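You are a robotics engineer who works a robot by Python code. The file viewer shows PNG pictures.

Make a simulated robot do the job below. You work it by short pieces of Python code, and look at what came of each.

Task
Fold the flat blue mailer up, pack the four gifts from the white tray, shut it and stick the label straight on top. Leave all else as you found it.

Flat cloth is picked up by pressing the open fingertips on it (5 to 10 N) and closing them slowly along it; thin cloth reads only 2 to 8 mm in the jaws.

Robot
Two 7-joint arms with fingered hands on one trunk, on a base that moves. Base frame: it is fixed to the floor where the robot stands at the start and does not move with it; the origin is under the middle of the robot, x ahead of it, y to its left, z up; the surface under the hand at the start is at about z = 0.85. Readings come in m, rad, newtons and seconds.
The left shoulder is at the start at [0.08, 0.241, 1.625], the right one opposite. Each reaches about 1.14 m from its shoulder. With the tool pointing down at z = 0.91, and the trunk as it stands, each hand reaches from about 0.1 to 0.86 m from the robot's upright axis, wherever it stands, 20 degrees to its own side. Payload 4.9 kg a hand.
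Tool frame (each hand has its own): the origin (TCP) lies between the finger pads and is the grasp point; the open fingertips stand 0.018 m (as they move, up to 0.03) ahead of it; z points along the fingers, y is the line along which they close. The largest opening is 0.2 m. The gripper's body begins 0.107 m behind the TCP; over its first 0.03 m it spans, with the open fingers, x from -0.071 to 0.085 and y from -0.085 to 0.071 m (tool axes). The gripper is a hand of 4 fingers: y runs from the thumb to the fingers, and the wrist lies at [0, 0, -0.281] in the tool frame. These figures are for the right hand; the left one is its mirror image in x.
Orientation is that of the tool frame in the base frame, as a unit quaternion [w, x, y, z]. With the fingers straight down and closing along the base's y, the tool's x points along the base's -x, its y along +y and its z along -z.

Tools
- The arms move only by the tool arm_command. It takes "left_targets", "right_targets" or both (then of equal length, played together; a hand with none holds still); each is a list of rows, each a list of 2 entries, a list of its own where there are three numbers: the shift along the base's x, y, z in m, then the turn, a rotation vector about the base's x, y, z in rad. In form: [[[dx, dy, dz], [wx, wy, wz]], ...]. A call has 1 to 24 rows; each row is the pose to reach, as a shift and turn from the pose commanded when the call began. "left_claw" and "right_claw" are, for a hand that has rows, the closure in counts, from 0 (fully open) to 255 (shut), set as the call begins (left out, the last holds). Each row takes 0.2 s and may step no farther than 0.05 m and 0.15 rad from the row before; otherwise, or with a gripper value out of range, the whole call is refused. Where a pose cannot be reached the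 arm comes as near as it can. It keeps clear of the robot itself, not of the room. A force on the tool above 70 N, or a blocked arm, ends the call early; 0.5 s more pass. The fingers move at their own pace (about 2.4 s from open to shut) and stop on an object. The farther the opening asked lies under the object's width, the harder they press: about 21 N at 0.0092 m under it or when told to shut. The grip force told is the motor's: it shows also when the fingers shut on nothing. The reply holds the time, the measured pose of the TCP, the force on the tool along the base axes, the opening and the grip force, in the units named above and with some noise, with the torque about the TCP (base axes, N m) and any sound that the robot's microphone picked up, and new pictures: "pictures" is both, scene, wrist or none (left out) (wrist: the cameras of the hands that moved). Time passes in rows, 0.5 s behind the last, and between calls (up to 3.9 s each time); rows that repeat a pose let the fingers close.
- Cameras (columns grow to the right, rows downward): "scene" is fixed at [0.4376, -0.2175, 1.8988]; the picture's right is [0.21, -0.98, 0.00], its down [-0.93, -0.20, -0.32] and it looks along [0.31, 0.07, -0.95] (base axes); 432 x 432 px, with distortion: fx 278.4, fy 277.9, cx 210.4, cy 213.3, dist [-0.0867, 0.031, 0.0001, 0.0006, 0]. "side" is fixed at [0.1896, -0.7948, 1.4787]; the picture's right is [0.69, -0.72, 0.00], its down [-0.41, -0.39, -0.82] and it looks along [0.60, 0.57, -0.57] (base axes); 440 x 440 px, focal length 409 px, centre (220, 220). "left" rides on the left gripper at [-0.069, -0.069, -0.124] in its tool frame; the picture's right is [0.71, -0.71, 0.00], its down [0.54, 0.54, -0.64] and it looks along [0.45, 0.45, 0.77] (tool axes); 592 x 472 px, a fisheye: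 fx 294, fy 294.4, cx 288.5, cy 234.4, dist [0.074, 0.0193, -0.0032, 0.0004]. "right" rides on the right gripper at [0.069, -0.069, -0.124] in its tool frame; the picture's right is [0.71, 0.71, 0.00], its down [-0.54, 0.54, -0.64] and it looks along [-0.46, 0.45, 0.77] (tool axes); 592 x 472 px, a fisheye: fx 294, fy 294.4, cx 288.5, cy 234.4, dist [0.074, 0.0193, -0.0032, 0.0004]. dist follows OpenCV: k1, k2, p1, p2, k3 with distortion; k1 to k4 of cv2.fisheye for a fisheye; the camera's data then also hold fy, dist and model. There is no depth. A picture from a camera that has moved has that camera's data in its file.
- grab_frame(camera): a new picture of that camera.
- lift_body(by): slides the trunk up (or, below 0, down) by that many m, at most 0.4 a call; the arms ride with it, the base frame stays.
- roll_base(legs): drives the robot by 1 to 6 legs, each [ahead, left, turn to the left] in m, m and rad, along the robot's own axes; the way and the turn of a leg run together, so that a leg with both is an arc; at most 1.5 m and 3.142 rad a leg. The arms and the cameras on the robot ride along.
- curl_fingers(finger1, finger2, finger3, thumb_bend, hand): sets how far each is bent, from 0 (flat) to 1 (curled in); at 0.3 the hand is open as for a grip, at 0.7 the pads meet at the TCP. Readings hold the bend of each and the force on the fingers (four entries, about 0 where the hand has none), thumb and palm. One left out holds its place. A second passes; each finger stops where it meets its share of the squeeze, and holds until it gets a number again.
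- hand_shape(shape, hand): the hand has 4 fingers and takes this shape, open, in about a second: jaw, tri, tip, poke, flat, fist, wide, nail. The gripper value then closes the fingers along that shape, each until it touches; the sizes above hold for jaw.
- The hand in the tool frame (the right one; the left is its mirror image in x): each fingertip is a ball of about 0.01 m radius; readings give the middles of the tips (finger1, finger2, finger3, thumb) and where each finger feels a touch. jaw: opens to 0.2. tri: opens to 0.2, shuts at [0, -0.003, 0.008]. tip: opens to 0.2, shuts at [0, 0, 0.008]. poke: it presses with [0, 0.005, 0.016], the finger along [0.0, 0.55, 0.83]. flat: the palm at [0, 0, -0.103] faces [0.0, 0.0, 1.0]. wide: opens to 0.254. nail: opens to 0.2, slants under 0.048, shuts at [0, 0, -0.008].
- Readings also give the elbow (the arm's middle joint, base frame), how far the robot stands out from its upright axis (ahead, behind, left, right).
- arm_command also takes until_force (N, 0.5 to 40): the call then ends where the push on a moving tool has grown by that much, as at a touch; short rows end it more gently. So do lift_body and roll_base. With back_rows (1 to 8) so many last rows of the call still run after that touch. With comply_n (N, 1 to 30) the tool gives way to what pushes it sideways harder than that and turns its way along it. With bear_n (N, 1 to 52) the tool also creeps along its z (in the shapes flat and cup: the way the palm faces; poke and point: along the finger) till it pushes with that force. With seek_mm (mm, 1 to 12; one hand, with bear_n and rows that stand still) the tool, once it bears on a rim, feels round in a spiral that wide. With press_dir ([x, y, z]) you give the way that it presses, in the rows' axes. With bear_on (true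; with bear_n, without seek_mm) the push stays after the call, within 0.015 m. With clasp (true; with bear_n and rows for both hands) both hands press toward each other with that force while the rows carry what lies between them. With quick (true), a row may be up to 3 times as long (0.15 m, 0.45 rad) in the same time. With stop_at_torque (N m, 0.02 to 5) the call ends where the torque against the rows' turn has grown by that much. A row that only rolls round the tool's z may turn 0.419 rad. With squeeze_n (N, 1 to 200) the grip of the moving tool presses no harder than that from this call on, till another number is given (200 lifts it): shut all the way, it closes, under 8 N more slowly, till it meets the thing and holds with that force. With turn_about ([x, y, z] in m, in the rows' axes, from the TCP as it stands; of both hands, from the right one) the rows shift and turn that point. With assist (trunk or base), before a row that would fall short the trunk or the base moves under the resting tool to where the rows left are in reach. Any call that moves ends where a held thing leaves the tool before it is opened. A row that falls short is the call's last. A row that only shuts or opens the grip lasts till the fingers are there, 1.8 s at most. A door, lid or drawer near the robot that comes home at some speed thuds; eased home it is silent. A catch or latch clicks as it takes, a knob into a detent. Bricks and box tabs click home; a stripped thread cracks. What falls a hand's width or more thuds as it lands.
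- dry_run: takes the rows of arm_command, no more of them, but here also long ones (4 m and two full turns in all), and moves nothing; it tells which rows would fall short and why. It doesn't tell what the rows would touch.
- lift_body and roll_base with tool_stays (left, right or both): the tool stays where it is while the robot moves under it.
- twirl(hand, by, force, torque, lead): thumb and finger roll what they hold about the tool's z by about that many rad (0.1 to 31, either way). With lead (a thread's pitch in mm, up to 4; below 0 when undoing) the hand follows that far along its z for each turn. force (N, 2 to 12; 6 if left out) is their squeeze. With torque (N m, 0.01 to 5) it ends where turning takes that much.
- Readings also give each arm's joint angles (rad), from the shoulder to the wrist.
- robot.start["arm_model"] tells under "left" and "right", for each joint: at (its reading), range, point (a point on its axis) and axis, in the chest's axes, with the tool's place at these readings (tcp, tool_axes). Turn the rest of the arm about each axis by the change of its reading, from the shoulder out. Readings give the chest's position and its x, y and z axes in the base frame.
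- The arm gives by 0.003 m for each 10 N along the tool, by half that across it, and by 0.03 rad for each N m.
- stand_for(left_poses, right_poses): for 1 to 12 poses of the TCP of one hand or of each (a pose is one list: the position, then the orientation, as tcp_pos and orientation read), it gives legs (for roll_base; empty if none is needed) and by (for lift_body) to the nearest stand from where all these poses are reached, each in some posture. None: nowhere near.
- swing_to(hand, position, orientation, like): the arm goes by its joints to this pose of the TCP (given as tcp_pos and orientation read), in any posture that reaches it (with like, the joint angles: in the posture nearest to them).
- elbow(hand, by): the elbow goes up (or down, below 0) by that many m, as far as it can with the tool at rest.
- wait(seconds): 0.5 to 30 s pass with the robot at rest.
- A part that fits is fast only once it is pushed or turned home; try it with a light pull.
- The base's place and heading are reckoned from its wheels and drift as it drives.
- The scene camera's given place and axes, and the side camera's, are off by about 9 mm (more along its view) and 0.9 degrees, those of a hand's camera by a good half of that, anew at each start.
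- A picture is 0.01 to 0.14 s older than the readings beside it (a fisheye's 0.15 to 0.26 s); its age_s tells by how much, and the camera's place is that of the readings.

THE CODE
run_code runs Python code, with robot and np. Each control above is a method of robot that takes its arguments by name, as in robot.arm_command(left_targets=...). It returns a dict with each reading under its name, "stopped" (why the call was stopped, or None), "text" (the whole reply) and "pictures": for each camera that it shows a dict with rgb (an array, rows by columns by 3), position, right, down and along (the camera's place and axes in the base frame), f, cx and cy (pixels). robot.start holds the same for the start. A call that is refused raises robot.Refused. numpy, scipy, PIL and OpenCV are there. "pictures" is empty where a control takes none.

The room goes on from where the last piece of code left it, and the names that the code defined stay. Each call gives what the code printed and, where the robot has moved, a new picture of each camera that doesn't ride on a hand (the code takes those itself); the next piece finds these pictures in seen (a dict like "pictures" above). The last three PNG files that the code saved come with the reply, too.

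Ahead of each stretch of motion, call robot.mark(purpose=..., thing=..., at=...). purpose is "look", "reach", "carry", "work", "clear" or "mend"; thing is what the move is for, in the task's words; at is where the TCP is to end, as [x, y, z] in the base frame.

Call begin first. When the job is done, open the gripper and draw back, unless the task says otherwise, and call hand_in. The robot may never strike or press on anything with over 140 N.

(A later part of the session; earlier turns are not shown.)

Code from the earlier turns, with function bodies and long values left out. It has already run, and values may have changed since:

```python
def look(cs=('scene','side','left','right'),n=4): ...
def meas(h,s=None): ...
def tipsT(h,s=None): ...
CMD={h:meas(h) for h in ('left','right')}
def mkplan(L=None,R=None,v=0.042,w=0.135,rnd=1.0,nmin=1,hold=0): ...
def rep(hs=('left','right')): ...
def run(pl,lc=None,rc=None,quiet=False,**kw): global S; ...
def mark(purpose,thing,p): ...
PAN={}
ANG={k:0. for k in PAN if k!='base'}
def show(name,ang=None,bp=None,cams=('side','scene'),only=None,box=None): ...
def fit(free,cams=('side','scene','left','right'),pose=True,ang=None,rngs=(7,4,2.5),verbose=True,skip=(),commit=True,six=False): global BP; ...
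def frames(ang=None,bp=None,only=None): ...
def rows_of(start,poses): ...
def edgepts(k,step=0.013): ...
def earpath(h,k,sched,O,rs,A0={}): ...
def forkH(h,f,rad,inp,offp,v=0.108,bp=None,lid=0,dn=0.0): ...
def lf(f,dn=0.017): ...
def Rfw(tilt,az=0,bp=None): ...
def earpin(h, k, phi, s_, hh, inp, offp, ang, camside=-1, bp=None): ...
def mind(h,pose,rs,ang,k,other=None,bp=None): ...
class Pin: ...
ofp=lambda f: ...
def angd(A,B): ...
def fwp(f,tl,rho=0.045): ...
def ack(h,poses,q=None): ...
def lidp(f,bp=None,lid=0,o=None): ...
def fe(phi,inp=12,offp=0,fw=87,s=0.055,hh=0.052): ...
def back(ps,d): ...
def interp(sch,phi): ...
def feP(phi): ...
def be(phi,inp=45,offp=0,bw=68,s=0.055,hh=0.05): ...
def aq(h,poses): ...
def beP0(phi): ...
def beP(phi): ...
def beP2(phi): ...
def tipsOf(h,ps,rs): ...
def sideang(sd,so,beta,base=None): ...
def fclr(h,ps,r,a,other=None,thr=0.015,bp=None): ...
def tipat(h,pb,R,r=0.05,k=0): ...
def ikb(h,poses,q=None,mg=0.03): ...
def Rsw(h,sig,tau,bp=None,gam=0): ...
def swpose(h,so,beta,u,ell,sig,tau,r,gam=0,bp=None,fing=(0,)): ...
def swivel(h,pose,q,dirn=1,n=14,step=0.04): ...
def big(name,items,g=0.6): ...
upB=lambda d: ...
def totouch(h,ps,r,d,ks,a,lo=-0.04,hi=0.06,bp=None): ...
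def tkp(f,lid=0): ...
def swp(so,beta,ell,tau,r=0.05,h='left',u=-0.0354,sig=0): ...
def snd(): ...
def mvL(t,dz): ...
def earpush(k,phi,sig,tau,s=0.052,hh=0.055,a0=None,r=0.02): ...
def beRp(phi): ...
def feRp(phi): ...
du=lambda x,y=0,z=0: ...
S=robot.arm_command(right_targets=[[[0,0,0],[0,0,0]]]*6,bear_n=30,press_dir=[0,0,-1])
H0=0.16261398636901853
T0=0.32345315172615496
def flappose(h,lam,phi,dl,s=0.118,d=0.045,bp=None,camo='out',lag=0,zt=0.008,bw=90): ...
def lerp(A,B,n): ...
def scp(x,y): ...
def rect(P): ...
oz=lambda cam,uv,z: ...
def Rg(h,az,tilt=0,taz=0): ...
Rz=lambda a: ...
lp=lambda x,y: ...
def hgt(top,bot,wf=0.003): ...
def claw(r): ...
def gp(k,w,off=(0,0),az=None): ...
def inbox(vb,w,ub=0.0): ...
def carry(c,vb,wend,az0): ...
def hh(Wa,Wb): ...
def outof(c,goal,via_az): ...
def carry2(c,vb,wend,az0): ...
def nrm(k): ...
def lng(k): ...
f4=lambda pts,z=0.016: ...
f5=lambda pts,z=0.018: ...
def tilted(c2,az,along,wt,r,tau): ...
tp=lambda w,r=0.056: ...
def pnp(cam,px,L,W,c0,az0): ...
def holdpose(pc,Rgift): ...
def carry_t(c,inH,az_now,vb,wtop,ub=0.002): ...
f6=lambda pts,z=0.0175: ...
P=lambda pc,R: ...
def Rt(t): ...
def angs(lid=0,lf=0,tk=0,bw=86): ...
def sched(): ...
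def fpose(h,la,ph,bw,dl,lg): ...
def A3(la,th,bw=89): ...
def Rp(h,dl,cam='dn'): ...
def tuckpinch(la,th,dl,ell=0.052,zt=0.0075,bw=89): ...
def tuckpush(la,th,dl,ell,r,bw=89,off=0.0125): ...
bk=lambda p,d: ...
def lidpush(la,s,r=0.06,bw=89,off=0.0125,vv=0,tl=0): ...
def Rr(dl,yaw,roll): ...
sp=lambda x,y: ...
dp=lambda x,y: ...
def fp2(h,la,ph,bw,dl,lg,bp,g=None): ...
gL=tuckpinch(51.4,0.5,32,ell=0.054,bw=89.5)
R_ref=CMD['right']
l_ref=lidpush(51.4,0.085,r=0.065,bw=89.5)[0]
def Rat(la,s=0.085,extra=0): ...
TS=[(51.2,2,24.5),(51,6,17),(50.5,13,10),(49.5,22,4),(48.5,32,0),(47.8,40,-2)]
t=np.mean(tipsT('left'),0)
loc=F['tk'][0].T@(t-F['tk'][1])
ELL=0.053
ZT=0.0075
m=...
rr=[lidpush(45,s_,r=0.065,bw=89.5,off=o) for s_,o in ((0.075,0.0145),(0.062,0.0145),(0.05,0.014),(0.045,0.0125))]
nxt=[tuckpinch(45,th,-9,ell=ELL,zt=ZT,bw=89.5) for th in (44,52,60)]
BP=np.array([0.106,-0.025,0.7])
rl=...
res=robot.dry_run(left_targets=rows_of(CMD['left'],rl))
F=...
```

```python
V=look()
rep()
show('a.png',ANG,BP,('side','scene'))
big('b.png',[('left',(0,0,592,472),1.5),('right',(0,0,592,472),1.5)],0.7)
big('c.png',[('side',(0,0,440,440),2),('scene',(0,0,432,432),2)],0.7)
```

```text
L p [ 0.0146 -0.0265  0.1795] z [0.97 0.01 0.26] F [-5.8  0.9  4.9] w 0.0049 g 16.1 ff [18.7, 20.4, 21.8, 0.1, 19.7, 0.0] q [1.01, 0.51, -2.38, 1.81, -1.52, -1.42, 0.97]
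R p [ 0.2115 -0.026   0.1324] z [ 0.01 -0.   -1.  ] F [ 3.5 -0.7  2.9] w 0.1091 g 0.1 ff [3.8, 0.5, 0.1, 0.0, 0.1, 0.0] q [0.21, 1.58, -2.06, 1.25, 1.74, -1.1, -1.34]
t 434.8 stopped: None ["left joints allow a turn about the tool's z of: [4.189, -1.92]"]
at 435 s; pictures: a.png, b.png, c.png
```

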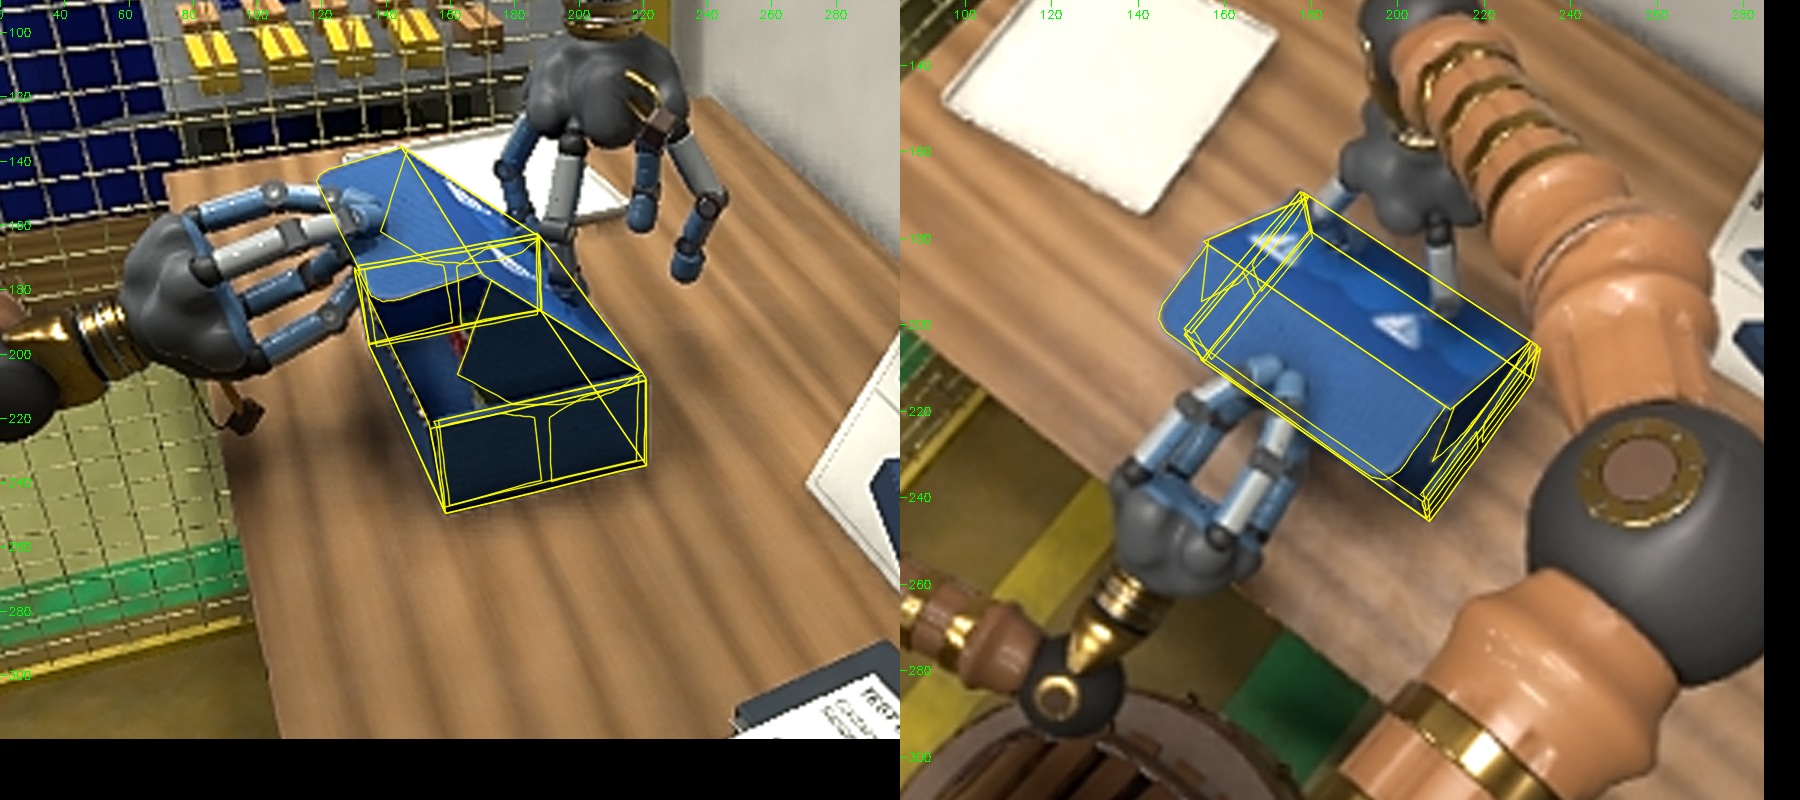

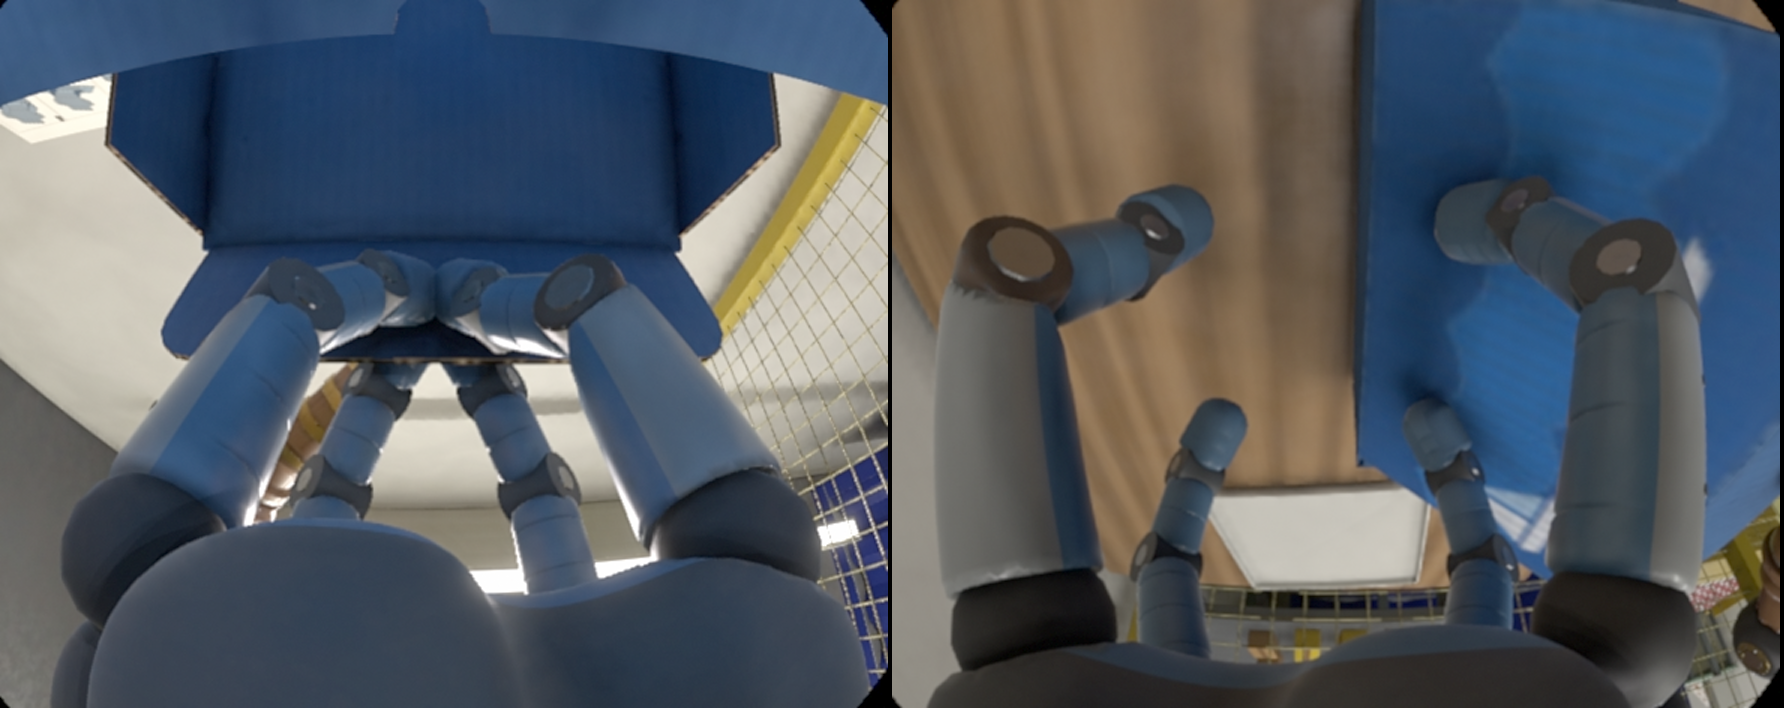

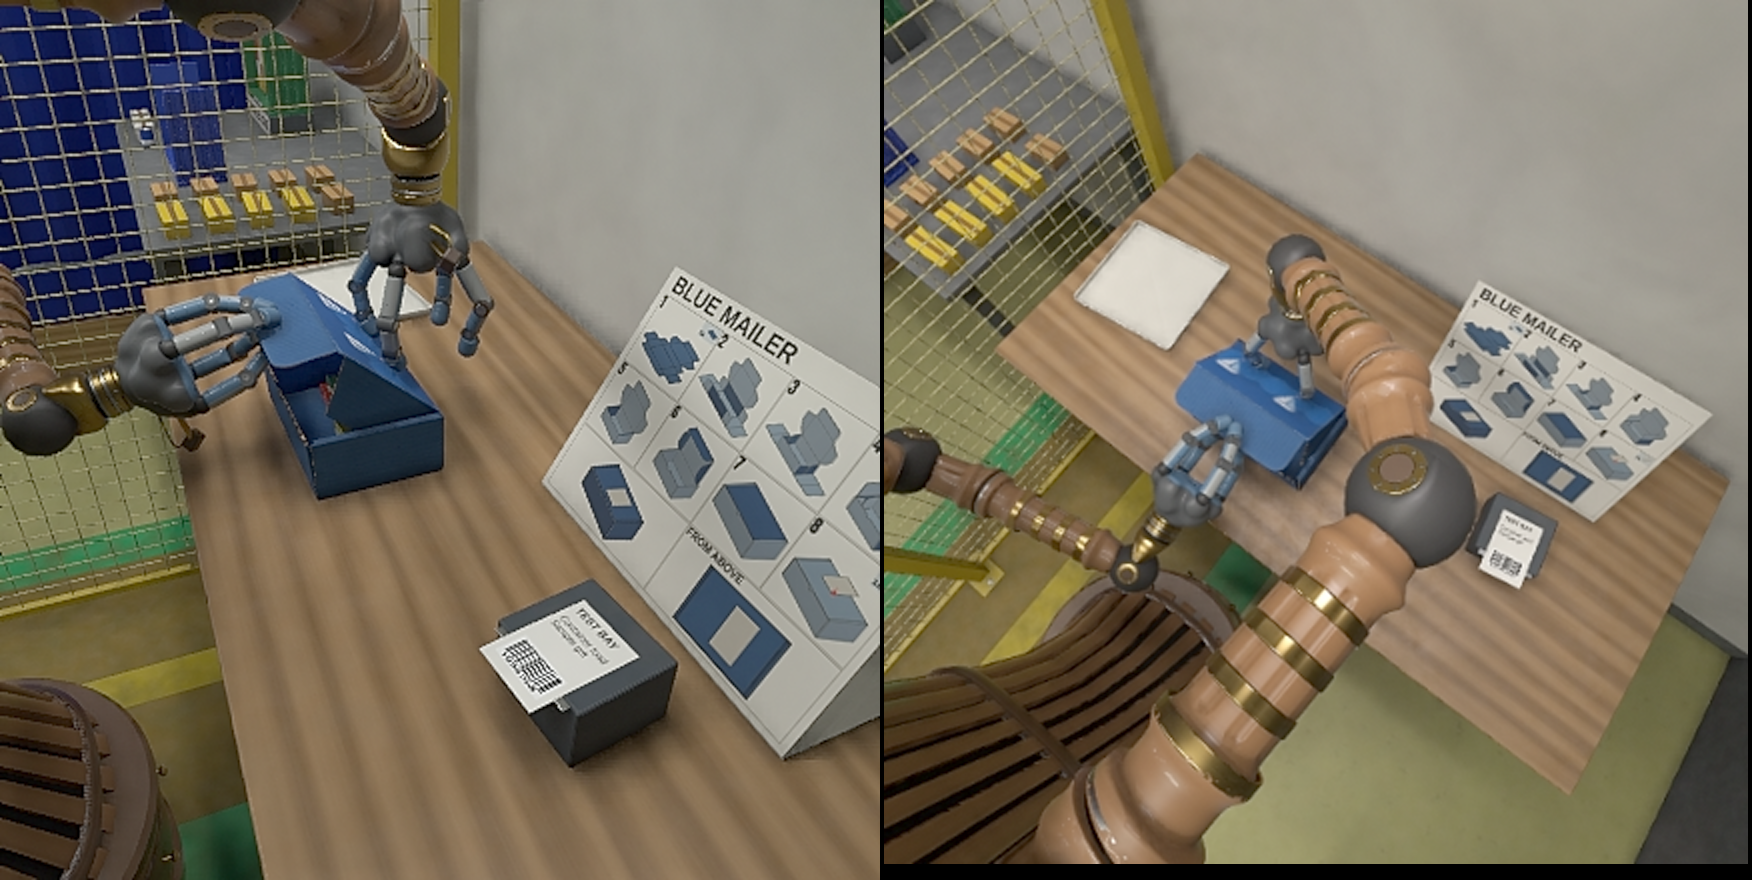

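```python
print(CMD['left'][0],meas('left')[0],CMD['right'][0],meas('right')[0])
print('pinch model now',tuckpinch(48.2,50.6,-14,0.053,0.0075,89.5)[0])
for la,th,dl in [(48,58,-14),(48,64,-14),(48,70,-12),(50,70,-12)]:
    ps=tuckpinch(la,th,dl,0.053,0.0075,89.5); print('pinch',la,th,dl,ps[0].round(4),fclr('left',ps,0.016,A3(la,th,89.5),thr=0.012))
for la,th,dl,ell,r in [(48,62,-14,.053,.03),(48,62,-10,.053,.046),(48,66,-5,.053,.046),(49,72,5,.052,.046),(49,72,13,.052,.046),(50,82,20,.05,.048),(52,95,27,.048,.05),(55,112,32,.046,.05),(57,111,34,.046,.05),(62,111,36,.042,.05),(66,108,36,.039,.05),(70,105,36,.036,.05)]:
    ps=tuckpush(la,th,dl,ell,r,89.5); print('push',la,th,dl,ps[0].round(4),fclr('left',ps,r,A3(la,th,89.5),thr=0.015))
```

```text
[ 0.01715775 -0.02608547  0.17778897] [ 0.01461916 -0.02651589  0.17950009] [ 0.2089     -0.0239455   0.13110845] [ 0.21154814 -0.02603855  0.13240009]
pinch model now [ 0.01332725 -0.02831287  0.1810323 ]
pinch 48 58 -14 [ 0.0151 -0.0283  0.1749] {'f1:tk': -2, 'f2:tk': -2, 'f3:tk': -2, 'th:tk': -2}
pinch 48 64 -14 [ 0.0168 -0.0282  0.1697] {'f1:tk': -2, 'f2:tk': -2, 'f3:tk': -2, 'th:tk': -2}
pinch 48 70 -12 [ 0.0191 -0.0282  0.1649] {'f1:tk': -2, 'f2:tk': -3, 'f3:tk': -3, 'th:tk': -2}
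pinch 50 70 -12 [ 0.0162 -0.0283  0.159 ] {'f1:tk': -3, 'f2:tk': -3, 'f3:tk': -3, 'th:tk': -3}
push 48 62 -14 [ 0.0167 -0.0282  0.1625] {'f2:tk': -1, 'f3:tk': -1}
push 48 62 -10 [ 0.0171 -0.0282  0.1516] {'f2:tk': -1, 'f3:tk': -1, 'body:table': 12}
push 48 66 -5 [ 0.0147 -0.0283  0.1481] {'f2:tk': -1, 'f3:tk': -1}
push 49 72 5 [ 0.0096 -0.0284  0.1415] {'f1:fw': 14, 'f2:tk': -1, 'f3:tk': -1, 'th:fw': 14}
push 49 72 13 [ 0.0053 -0.0285  0.1433] {'f2:tk': -1, 'f3:tk': -1}
push 50 82 20 [ 0.0049 -0.0285  0.1338] {'f1:fw': 15, 'f2:tk': -1, 'f3:tk': -1, 'th:fw': 15}
push 52 95 27 [ 0.006  -0.0285  0.1214] {'f1:fw': 13, 'f2:tk': -1, 'f3:tk': -1, 'th:fw': 13}
push 55 112 32 [ 0.0127 -0.0283  0.1081] {'f1:fw': 10, 'f2:tk': -1, 'f3:tk': -1, 'th:fw': 10}
push 57 111 34 [ 0.0093 -0.0284  0.104 ] {'f1:fw': 14, 'f2:tk': -1, 'f3:tk': -1, 'th:fw': 14}
push 62 111 36 [ 0.0055 -0.0285  0.0951] {'f2:tk': -1, 'f3:tk': -1}
push 66 108 36 [ 0.0016 -0.0285  0.0877] {'f2:tk': -1, 'f3:tk': -1}
push 70 105 36 [-0.0018 -0.0286  0.08  ] {'f2:fw': 8, 'f2:tk': -1, 'f3:fw': 8, 'f3:tk': -1}
at 435 s; pictures: none, as the robot has not moved
```

```python
d=tuckpinch(47.5,66,-14,0.053,0.0075,89.5)[0]-tuckpinch(48.2,50.6,-14,0.053,0.0075,89.5)[0]
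print(d)
tg=(CMD['left'][0]+d,CMD['left'][1])
pl=mkplan(L=[tg],v=0.004)
print(len(pl['left']), robot.dry_run(left_targets=rows_of(CMD['left'],pl['left']))['text'])
mark('work','tuck of the blue mailer',tg[0])
run(pl); rep(('right',))
V=look(); fit(['lid','tk'])
show('a.png',ANG,BP,('side','scene'))
```

```text
[ 4.98843795e-03  9.99231290e-05 -1.16125951e-02]
4 every row is in reach
left fingertips at the last pose, as now bent (base frame): [[0.717, -0.038, 1.009], [0.713, -0.037, 1.025], [0.719, -0.023, 1.025], [0.722, -0.023, 1.009]]
L p [ 0.0194 -0.0266  0.1685] z [0.96 0.01 0.27] F [-10.6   1.2   4.1] w 0.0042 g 16.3 ff [18.7, 23.6, 26.1, 0.0, 21.4, 0.1] q [1.0, 0.51, -2.37, 1.76, -1.52, -1.42, 1.0]
t 436.1 stopped: None ["left joints allow a turn about the tool's z of: [4.014, -1.92]"]
R p [ 0.212  -0.0253  0.1329] z [ 0. -0. -1.] F [ 6.1 -0.9  4.3] w 0.1087 g 0.1 ff [4.9, 2.6, 0.1, 0.0, 0.0, 0.0] q [0.21, 1.58, -2.06, 1.25, 1.74, -1.11, -1.34]
t 436.1 stopped: None ["left joints allow a turn about the tool's z of: [4.014, -1.92]"]
BP [ 0.1095 -0.0262  1.185 ] {'lid': (47.6, 46), 'tk': (64.9, 129)} n [323, 142, 84, 85] med 0.72
at 436 s; pictures: scene, side, a.png
```

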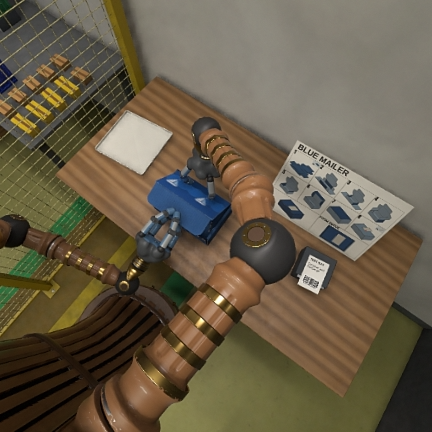

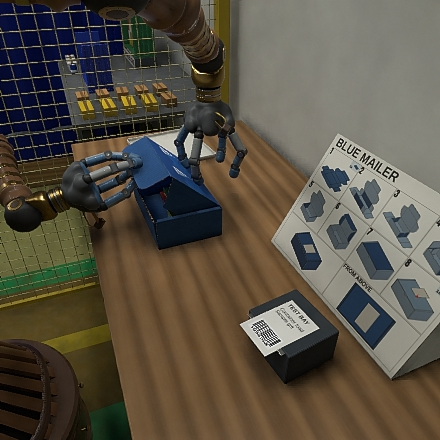

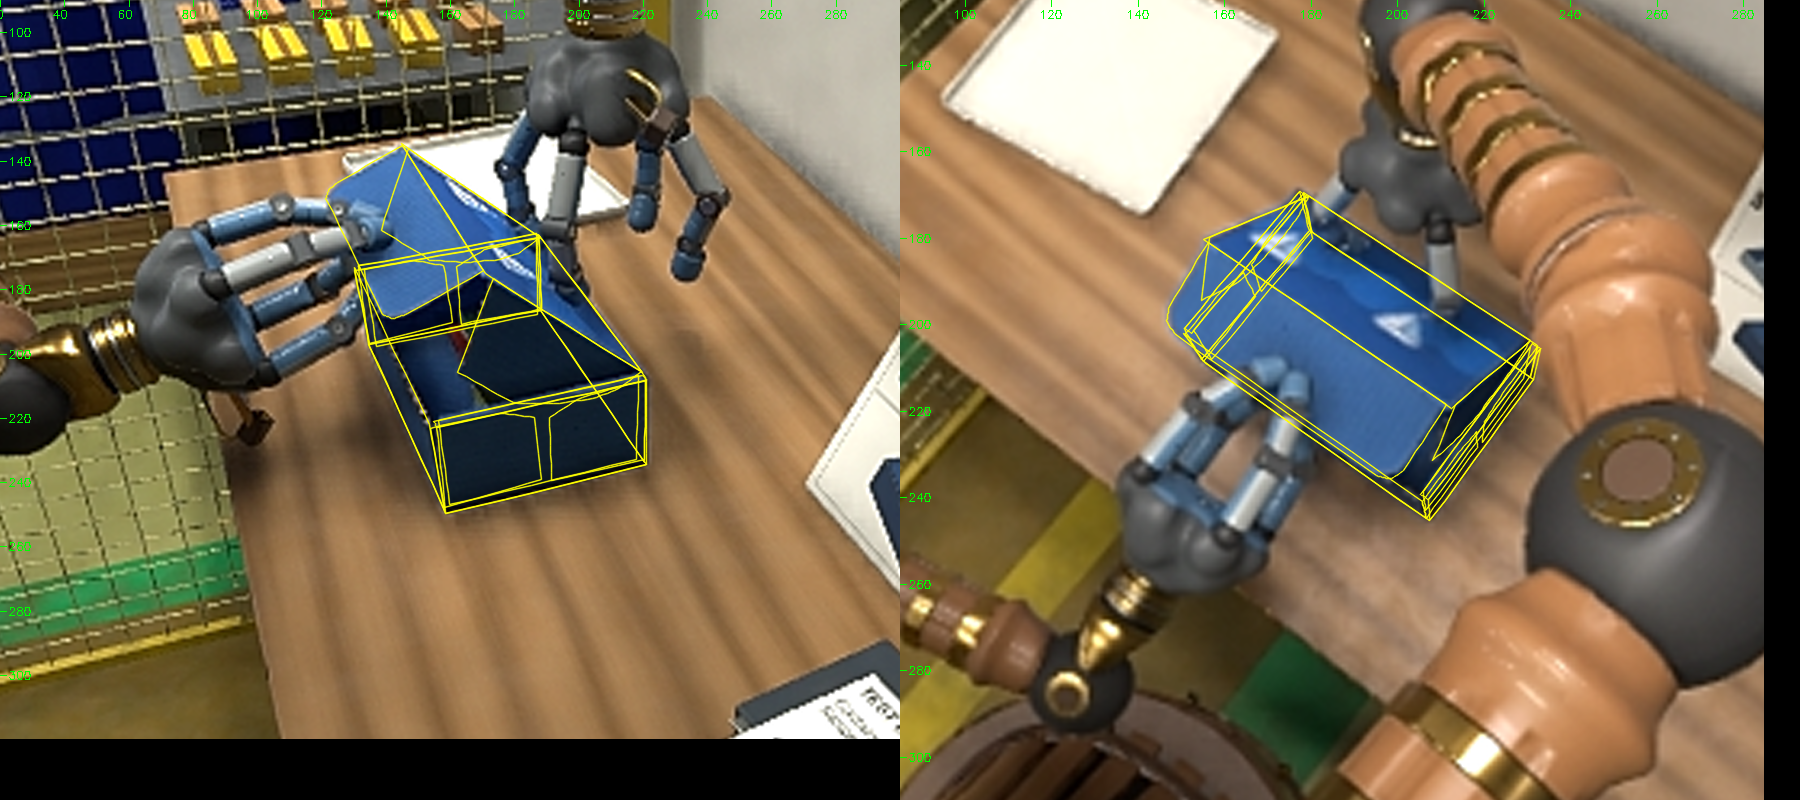

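```python
F=frames(ANG,BP); tt=tipsT('left'); Rk,tk0=F['tk']
print(((tt-tk0)@Rk-[T0,0,0]).round(4))
Rl,tl0=F['lid']; print(((tipsT('right')-tl0)@Rl-[H0,0,0]).round(4))
print(CMD['left'][0]-meas('left')[0])
wps=[(47.5,67,-6,.051,.047),(47.5,74,6,.047,.047),(47.5,86,20,.042,.047),(47.5,98,28,.038,.047),(47.5,111,34,.035,.047)]
for la,th,dl,ell,r in wps:
    ps=tuckpush(la,th,dl,ell,r,89.5); print('push',la,th,dl,ps[0].round(4),fclr('left',ps,r,A3(la,th,89.5),thr=0.02))
print(tipsOf('left',meas('left'),[0.016]*4).round(4)); print(tt.round(4))
for r in (0.016,0.03,0.047): print(r,np.array(tipsOf('left',(np.zeros(3),np.eye(3)),[r]*4)).round(4).tolist())
```

```text
[[ 0.0521 -0.0074  0.0093]
 [ 0.0511 -0.0084 -0.0077]
 [ 0.0504  0.0081 -0.0073]
 [ 0.0525  0.009   0.0088]]
[[ 0.0478 -0.0466 -0.0142]
 [ 0.0471  0.0452 -0.0148]
 [-0.0186  0.0432 -0.0761]
 [-0.0187 -0.0484 -0.0759]]
[ 0.00278486  0.00057319 -0.00232372]
push 47.5 67 -6 [ 0.0183 -0.028   0.1487] {'f1:fw': 15, 'f2:tk': -1, 'f3:tk': -1, 'th:fw': 15, 'body:table': 17}
push 47.5 74 6 [ 0.0163 -0.0281  0.1462] {'f1:fw': 17, 'f2:tk': -1, 'f3:tk': -1, 'th:fw': 17}
push 47.5 86 20 [ 0.0163 -0.0281  0.1439] {'f1:fw': 16, 'f1:tk': 18, 'f2:tk': -1, 'f3:tk': -1, 'th:fw': 16, 'th:tk': 18}
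push 47.5 98 28 [ 0.0197 -0.028   0.1424] {'f1:fw': 16, 'f1:tk': 15, 'f2:tk': -1, 'f3:tk': -1, 'th:fw': 16, 'th:tk': 15}
push 47.5 111 34 [ 0.0245 -0.0279  0.1411] {'f1:fw': 15, 'f2:tk': -1, 'f3:tk': -1, 'th:fw': 15}
[[ 0.0302 -0.0377  0.1597]
 [ 0.0241 -0.0379  0.1815]
 [ 0.024  -0.0153  0.1816]
 [ 0.03   -0.0151  0.1598]]
[[ 0.0296 -0.0352  0.1636]
 [ 0.0241 -0.0363  0.1798]
 [ 0.0246 -0.0198  0.1797]
 [ 0.0287 -0.0188  0.1639]]
0.016 [[-0.016, 0.0, 0.008], [0.0, 0.016, 0.008], [0.016, 0.0, 0.008], [0.0, -0.016, 0.008]]
0.03 [[-0.03, 0.0, 0.008], [0.0, 0.03, 0.008], [0.03, 0.0, 0.008], [0.0, -0.03, 0.008]]
0.047 [[-0.047, 0.0, 0.008], [0.0, 0.047, 0.008], [0.047, 0.0, 0.008], [0.0, -0.047, 0.008]]
at 436 s; pictures: none, as the robot has not moved
```

```python
OFFL=np.array([0.003,0.002,-0.0015])
rows=[(.017,65.5,-13,.051,.008),(.025,66,-11,.0505,.0085),(.034,67.5,-8,.05,.009),(.042,69,-4,.049,.0095),(.047,72,1,.0475,.0105),(.047,75,7,.046,.0115),(.047,79,13,.044,.0125),(.047,83,18,.0425,.013),(.047,86,21,.0415,.0135)]
P_=[]
for r,th,dl,ell,off in rows:
    p,R=tuckpush(47.3,th,dl,ell,r,89.5,off); P_.append((p+OFFL,R)); print((p+OFFL).round(4),fclr('left',P_[-1],r,A3(47.3,th,89.5),thr=0.014))
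print(CMD['left'][0])
t=robot.dry_run(left_targets=rows_of(CMD['left'],P_))['text']; print(t)
Q,E,el=aq('left',P_); print(np.round(Q[-1],2),np.round(el[-1],3))
```

```text
[ 0.0225 -0.026   0.1654] {'f1:tk': 5, 'f2:tk': -8, 'f3:tk': -8, 'th:tk': 5}
[ 0.0235 -0.026   0.1602] {'f2:tk': -8, 'f3:tk': -8}
[ 0.024  -0.026   0.1536] {'f2:tk': -7, 'f3:tk': -7}
[ 0.0236 -0.026   0.1479] {'f2:tk': -7, 'f3:tk': -7}
[ 0.0225 -0.026   0.1441] {'f1:fw': 12, 'f2:tk': -6, 'f3:tk': -6, 'th:fw': 12}
[ 0.0207 -0.0261  0.1444] {'f1:fw': 14, 'f2:tk': -5, 'f3:tk': -5, 'th:fw': 14}
[ 0.0195 -0.0261  0.1447] {'f2:tk': -4, 'f3:tk': -4}
[ 0.019  -0.0261  0.1445] {'f2:tk': -4, 'f3:tk': -4}
[ 0.0188 -0.0261  0.1444] {'f2:tk': -3, 'f3:tk': -3}
[ 0.02214619 -0.02598554  0.16617637]
every row is in reach
left fingertips at the last pose, as now bent (base frame): [[0.709, -0.035, 0.983], [0.713, -0.037, 0.998], [0.721, -0.023, 0.998], [0.716, -0.02, 0.983]]
[ 1.13  0.46 -2.28  2.1  -0.79 -1.39  0.48] [-0.381  0.357  0.198]
at 436 s; pictures: scene, side
```

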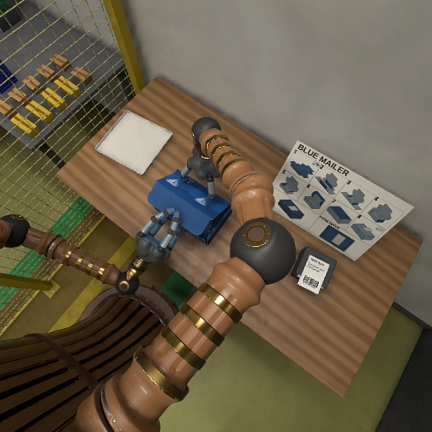

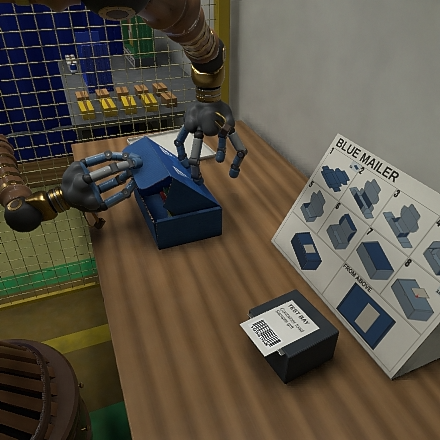

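```python
mark('work','tuck of the blue mailer',P_[-1][0])
run({'left':P_},lc=claw(0.047)); rep(('right',))
V=look(); fit(['lid','tk'],ang={'lid':48.5,'tk':83})
F=frames(ANG,BP); Rk,tk0=F['tk']; print(((tipsT('left')-tk0)@Rk-[T0,0,0]).round(4))
Rl,tl0=F['lid']; print(((tipsT('right')-tl0)@Rl-[H0,0,0]).round(4))
show('a.png',ANG,BP,('side','scene'))
```

```text
L p [ 0.0206 -0.027   0.145 ] z [ 0.94  0.01 -0.34] F [-1.5 -0.   2.6] w 0.0737 g 0.0 ff [0.1, 2.0, 1.0, 0.1, 0.0, 0.0] q [1.14, 0.47, -2.3, 2.11, -0.82, -1.38, 0.49]
t 438.4 stopped: None ["left joints allow a turn about the tool's z of: [4.887, -2.618]"]
R p [ 0.2106 -0.0273  0.1307] z [ 0.01 -0.   -1.  ] F [ 0.1 -0.2 -0.5] w 0.1095 g 0.1 ff [0.0, 0.0, 0.0, 0.0, 0.0, 0.1] q [0.21, 1.58, -2.07, 1.26, 1.73, -1.1, -1.33]
t 438.4 stopped: None ["left joints allow a turn about the tool's z of: [4.887, -2.618]"]
BP [ 0.1108 -0.0247  0.7789] {'lid': (47.4, 75), 'tk': (78.0, 73)} n [266, 101, 132, 77] med 1.11
[[ 0.0956 -0.0339  0.0321]
 [ 0.0411 -0.0348 -0.0052]
 [ 0.0413  0.0322 -0.005 ]
 [ 0.0946  0.0317  0.0326]]
[[ 0.0492 -0.0498 -0.0086]
 [ 0.0476  0.0423 -0.0096]
 [-0.0177  0.0406 -0.0726]
 [-0.0179 -0.0509 -0.0727]]
at 438 s; pictures: scene, side, a.png
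```

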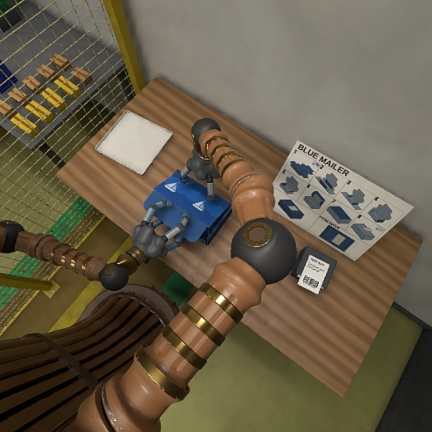

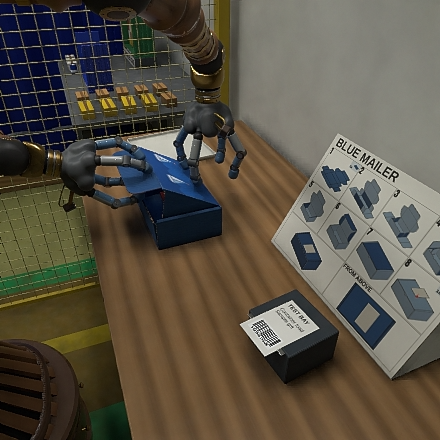

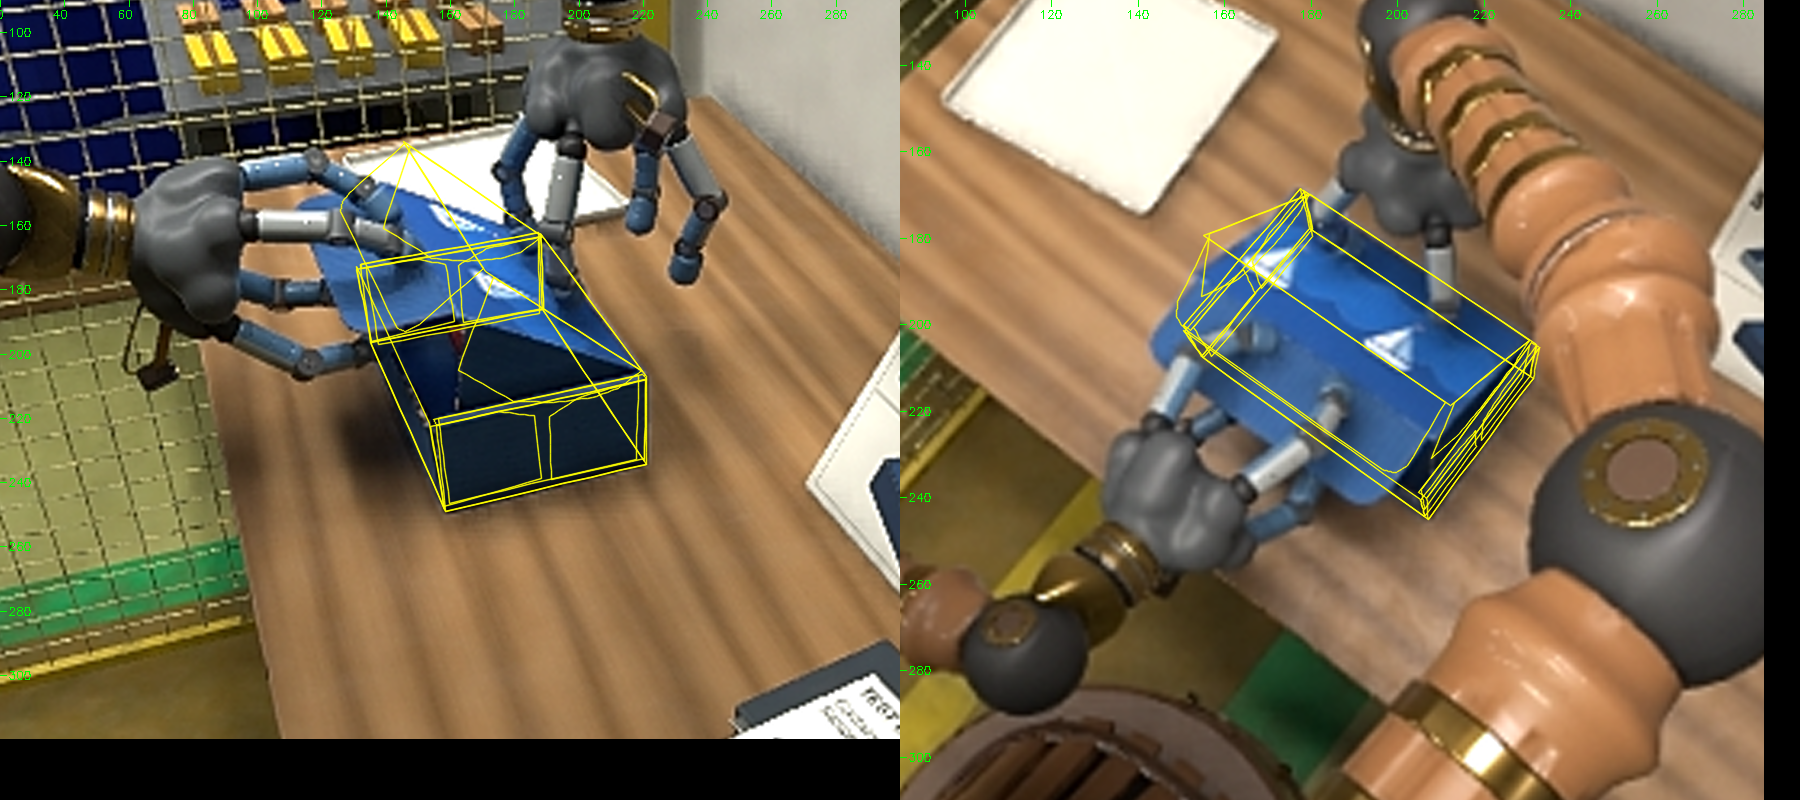

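```python
BP=np.array([0.1095,-0.0262,1.185])
fit(['lid','tk'],ang={'lid':62,'tk':42},rngs=(10,7,4,2.5))
F=frames(ANG,BP); Rk,tk0=F['tk']; print(((tipsT('left')-tk0)@Rk-[T0,0,0]).round(4))
Rl,tl0=F['lid']; print(((tipsT('right')-tl0)@Rl-[H0,0,0]).round(4))
show('a.png',ANG,BP,('side','scene'))
show('b.png',ANG,BP,('left','right'))
print(tipsT('left').round(4)); print(S['text'])
```

```text
BP [ 0.1106 -0.0248  0.843 ] {'lid': (60.3, 75), 'tk': (47.5, 123)} n [282, 133, 147, 77] med 0.84
[[ 0.052  -0.0337  0.0382]
 [ 0.0113 -0.0346 -0.0138]
 [ 0.0115  0.0324 -0.0135]
 [ 0.0509  0.0319  0.0384]]
[[ 0.046  -0.0497 -0.0195]
 [ 0.044   0.0424 -0.0201]
 [-0.0337  0.0406 -0.067 ]
 [-0.0338 -0.051  -0.0669]]
[[ 0.0164 -0.0599  0.1112]
 [ 0.0398 -0.0604  0.1729]
 [ 0.0388  0.0065  0.1727]
 [ 0.0166  0.0057  0.1114]]
t: 438.4
left_tcp_pos: [0.7086, -0.0248, 0.9938]
left_orientation: [0.324, 0.806, 0.149, 0.472]
left_force: [-1.4, 0.6, 2.6]
left_moment: [-0.04, -0.09, -0.03]
left_grip_width: 0.0737
left_gripper_force: 0.0
left_shape: jaw
left_bend: [0.55, 0.55, 0.55, 0.55]
left_finger forces: [0.1, 2.0, 1.0, 0.1, 0.0, 0.0]
left_fingertips: [[-0.0467, -0.0002, 0.0075], [-0.0005, 0.0469, 0.0082], [0.0465, -0.0008, 0.0078], [-0.0001, -0.0464, 0.0081]]
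left_touch: [-, [-0.0063, 0.0443, 0.0184], [0.0428, -0.0062, 0.015], -]
left_joint angles: [1.136, 0.468, -2.304, 2.112, -0.819, -1.382, 0.492]
left_elbow: [0.505, 0.4949, 1.0465]
right_tcp_pos: [0.8815, -0.1036, 0.9795]
right_orientation: [0.002, -0.179, 0.984, -0.003]
right_force: [0.0, -0.2, -0.5]
right_moment: [-0.01, -0.02, 0.01]
right_grip_width: 0.1095
right_gripper_force: 0.1
right_shape: jaw
right_bend: [0.48, 0.48, 0.48, 0.48]
right_finger forces: [0.0, 0.0, 0.0, 0.0, 0.0, 0.1]
right_fingertips: [[0.0658, 0.0002, 0.0083], [0.0002, 0.0648, 0.0085], [-0.0636, 0.0003, 0.0077], [0.0002, -0.0654, 0.0081]]
right_joint angles: [0.213, 1.58, -2.066, 1.262, 1.733, -1.101, -1.333]
right_elbow: [0.5452, -0.276, 1.4421]
left joints allow a turn about the tool's z of: [4.887, -2.618]
trunk travel left (down, up): [-0.476, 0.364]
robot x, y, heading: [0.1835, 0.2126, -0.408]
stands out: [0.848, 0.3, 0.467, 0.391]
chest position: [0.1879, 0.208, 1.4579]
chest axes: [[0.9172, -0.3984, -0.004], [0.3984, 0.9172, -0.0003], [0.0038, -0.0014, 1.0]]
at 438 s; pictures: a.png, b.png
```

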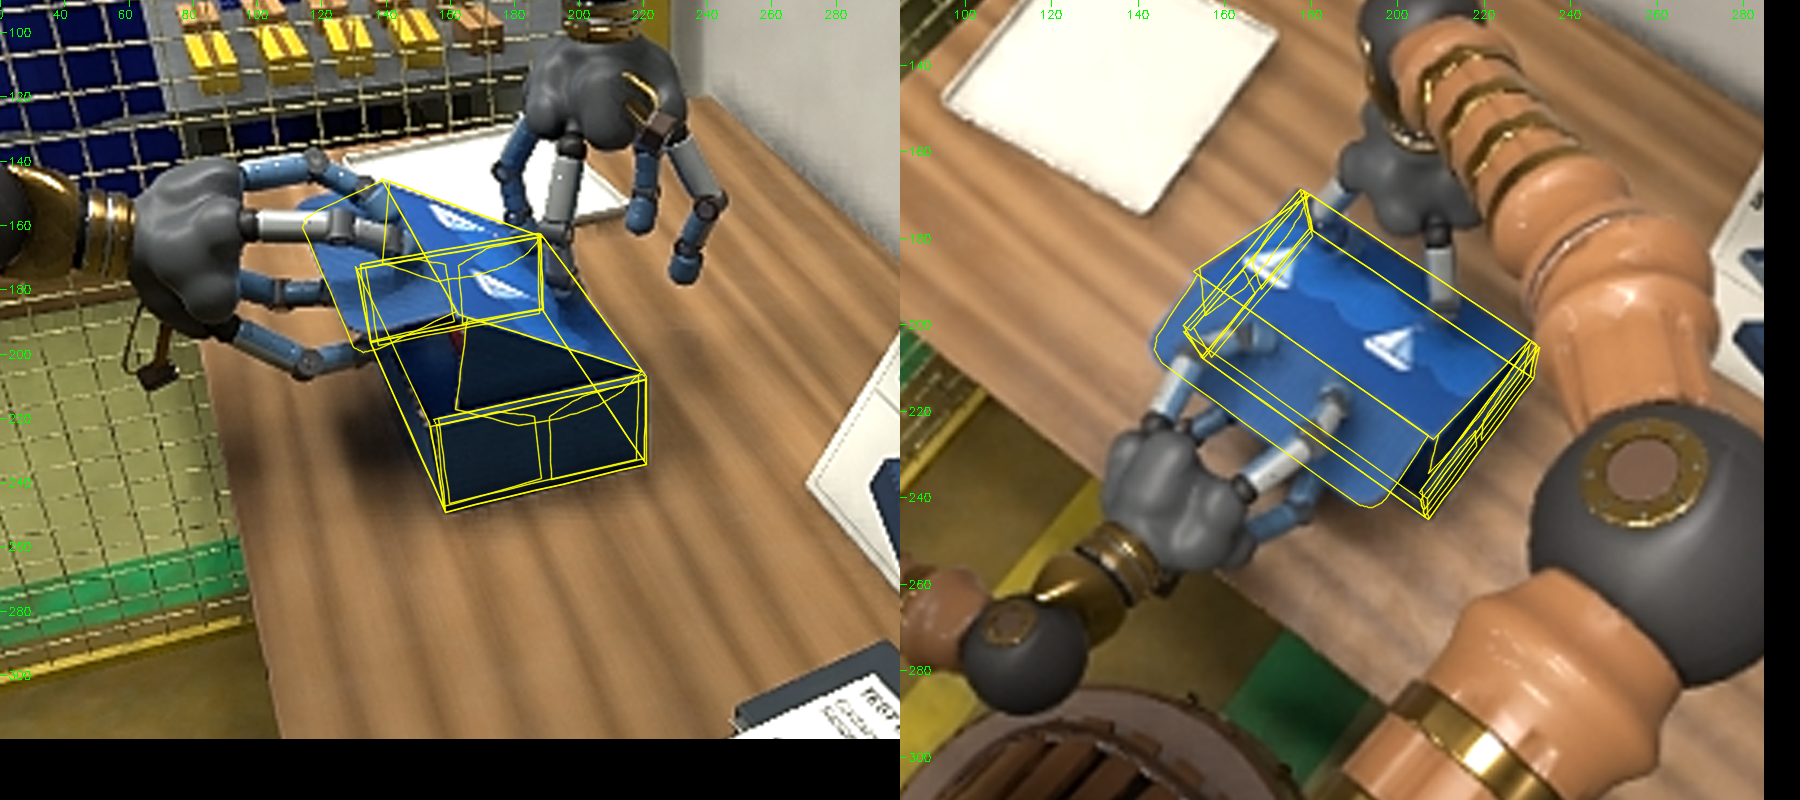

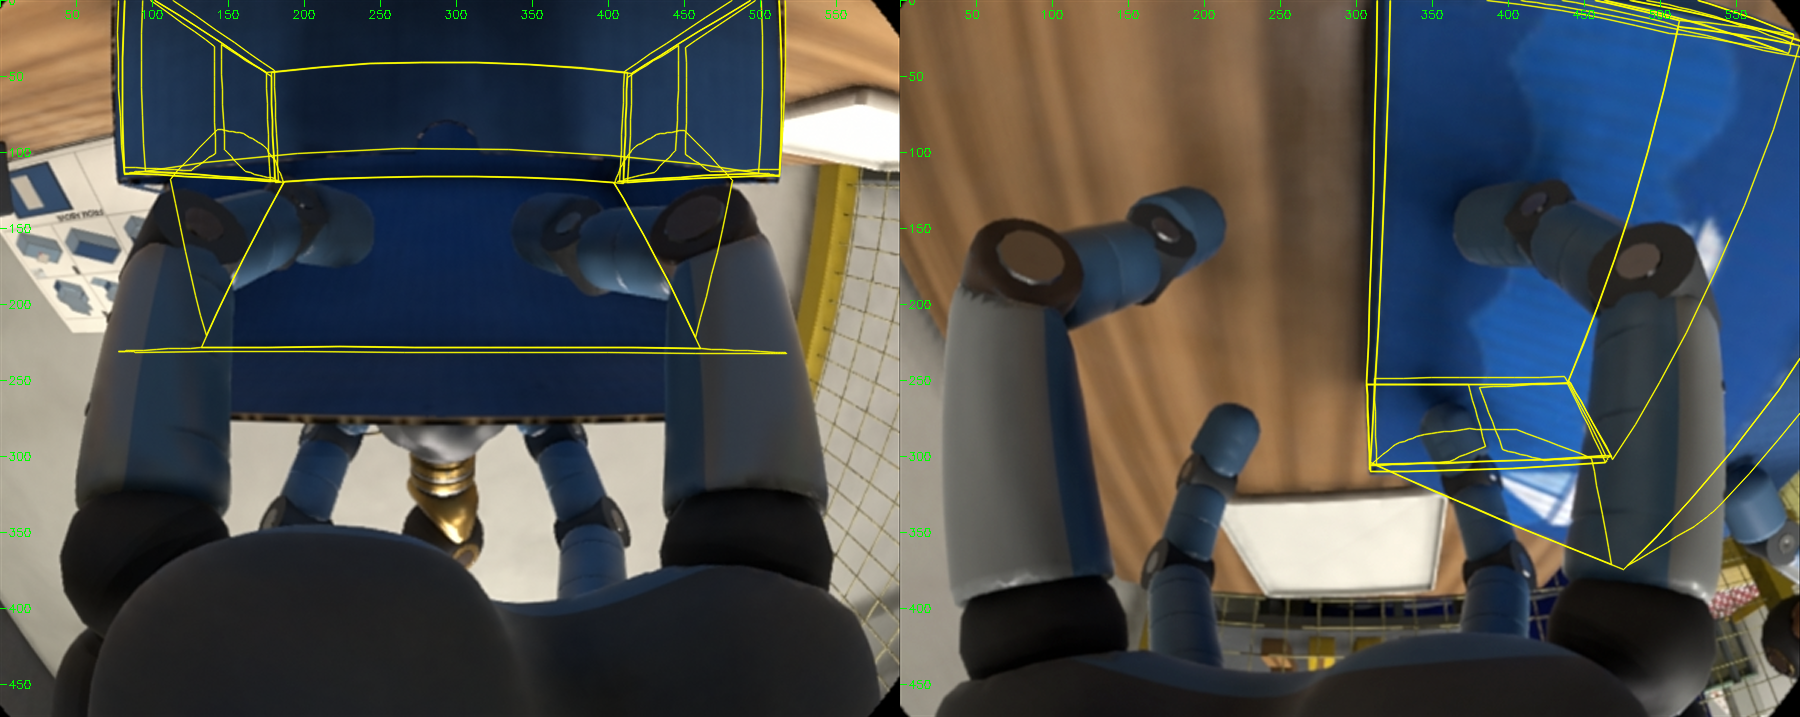

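```python
fit(['lid','tk'],ang={'lid':60,'tk':35},rngs=(7,4,2.5))
F=frames(ANG,BP); Rk,tk0=F['tk']; print(((tipsT('left')-tk0)@Rk-[T0,0,0]).round(4))
Rl,tl0=F['lid']; print(((tipsT('right')-tl0)@Rl-[H0,0,0]).round(4))
show('a.png',ANG,BP,('side','left'))
for k in ('lfL','tk','fw','lid'): print(k,PAN[k])
```

```text
BP [ 0.1104 -0.025   0.9051] {'lid': (60.5, 76), 'tk': (31.1, 119)} n [279, 136, 146, 77] med 0.90
[[ 0.0388 -0.0334  0.0506]
 [ 0.0143 -0.0343 -0.0106]
 [ 0.0142  0.0327 -0.0103]
 [ 0.0376  0.0322  0.0505]]
[[ 0.0458 -0.0495 -0.0197]
 [ 0.0438  0.0425 -0.0204]
 [-0.0341  0.0407 -0.0669]
 [-0.0341 -0.0509 -0.0668]]
lfL ('lid', (0, np.float64(0.12014608752348814)), (0, 1), [(0.164, np.float64(0.12014608752348814)), (0.17, 0.141), (0.183, 0.158), (0.208, 0.177), (0.237, np.float64(0.19192813932883593)), (0.291, np.float64(0.19192813932883593)), (0.316, np.float64(0.12014608752348814))])
tk ('lid', (np.float64(0.32345315172615496), 0), (1, 0), [(np.float64(0.32345315172615496), np.float64(-0.11557426543380495)), (np.float64(0.32345315172615496), np.float64(0.11557426543380495)), (0.383, np.float64(0.11557426543380495)), (0.394, 0.111), (np.float64(0.3987955913512444), 0.1), (np.float64(0.3987955913512444), -0.1), (0.394, -0.111), (0.383, np.float64(-0.11557426543380495))])
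fw ('base', (np.float64(-0.08186009354502749), 0), (-1, 0), [(np.float64(-0.08186009354502749), np.float64(-0.1273336326633041)), (np.float64(-0.08186009354502749), np.float64(0.1273336326633041)), (np.float64(-0.16278926244075975), np.float64(0.1273336326633041)), (np.float64(-0.16278926244075975), np.float64(-0.1273336326633041))])
lid ('bw', (np.float64(0.16261398636901853), 0), (1, 0), [(np.float64(0.16261398636901853), np.float64(-0.12014608752348814)), (np.float64(0.16261398636901853), np.float64(0.12014608752348814)), (np.float64(0.32345315172615496), np.float64(0.12014608752348814)), (np.float64(0.32345315172615496), np.float64(-0.12014608752348814))])
at 438 s; pictures: a.png
```

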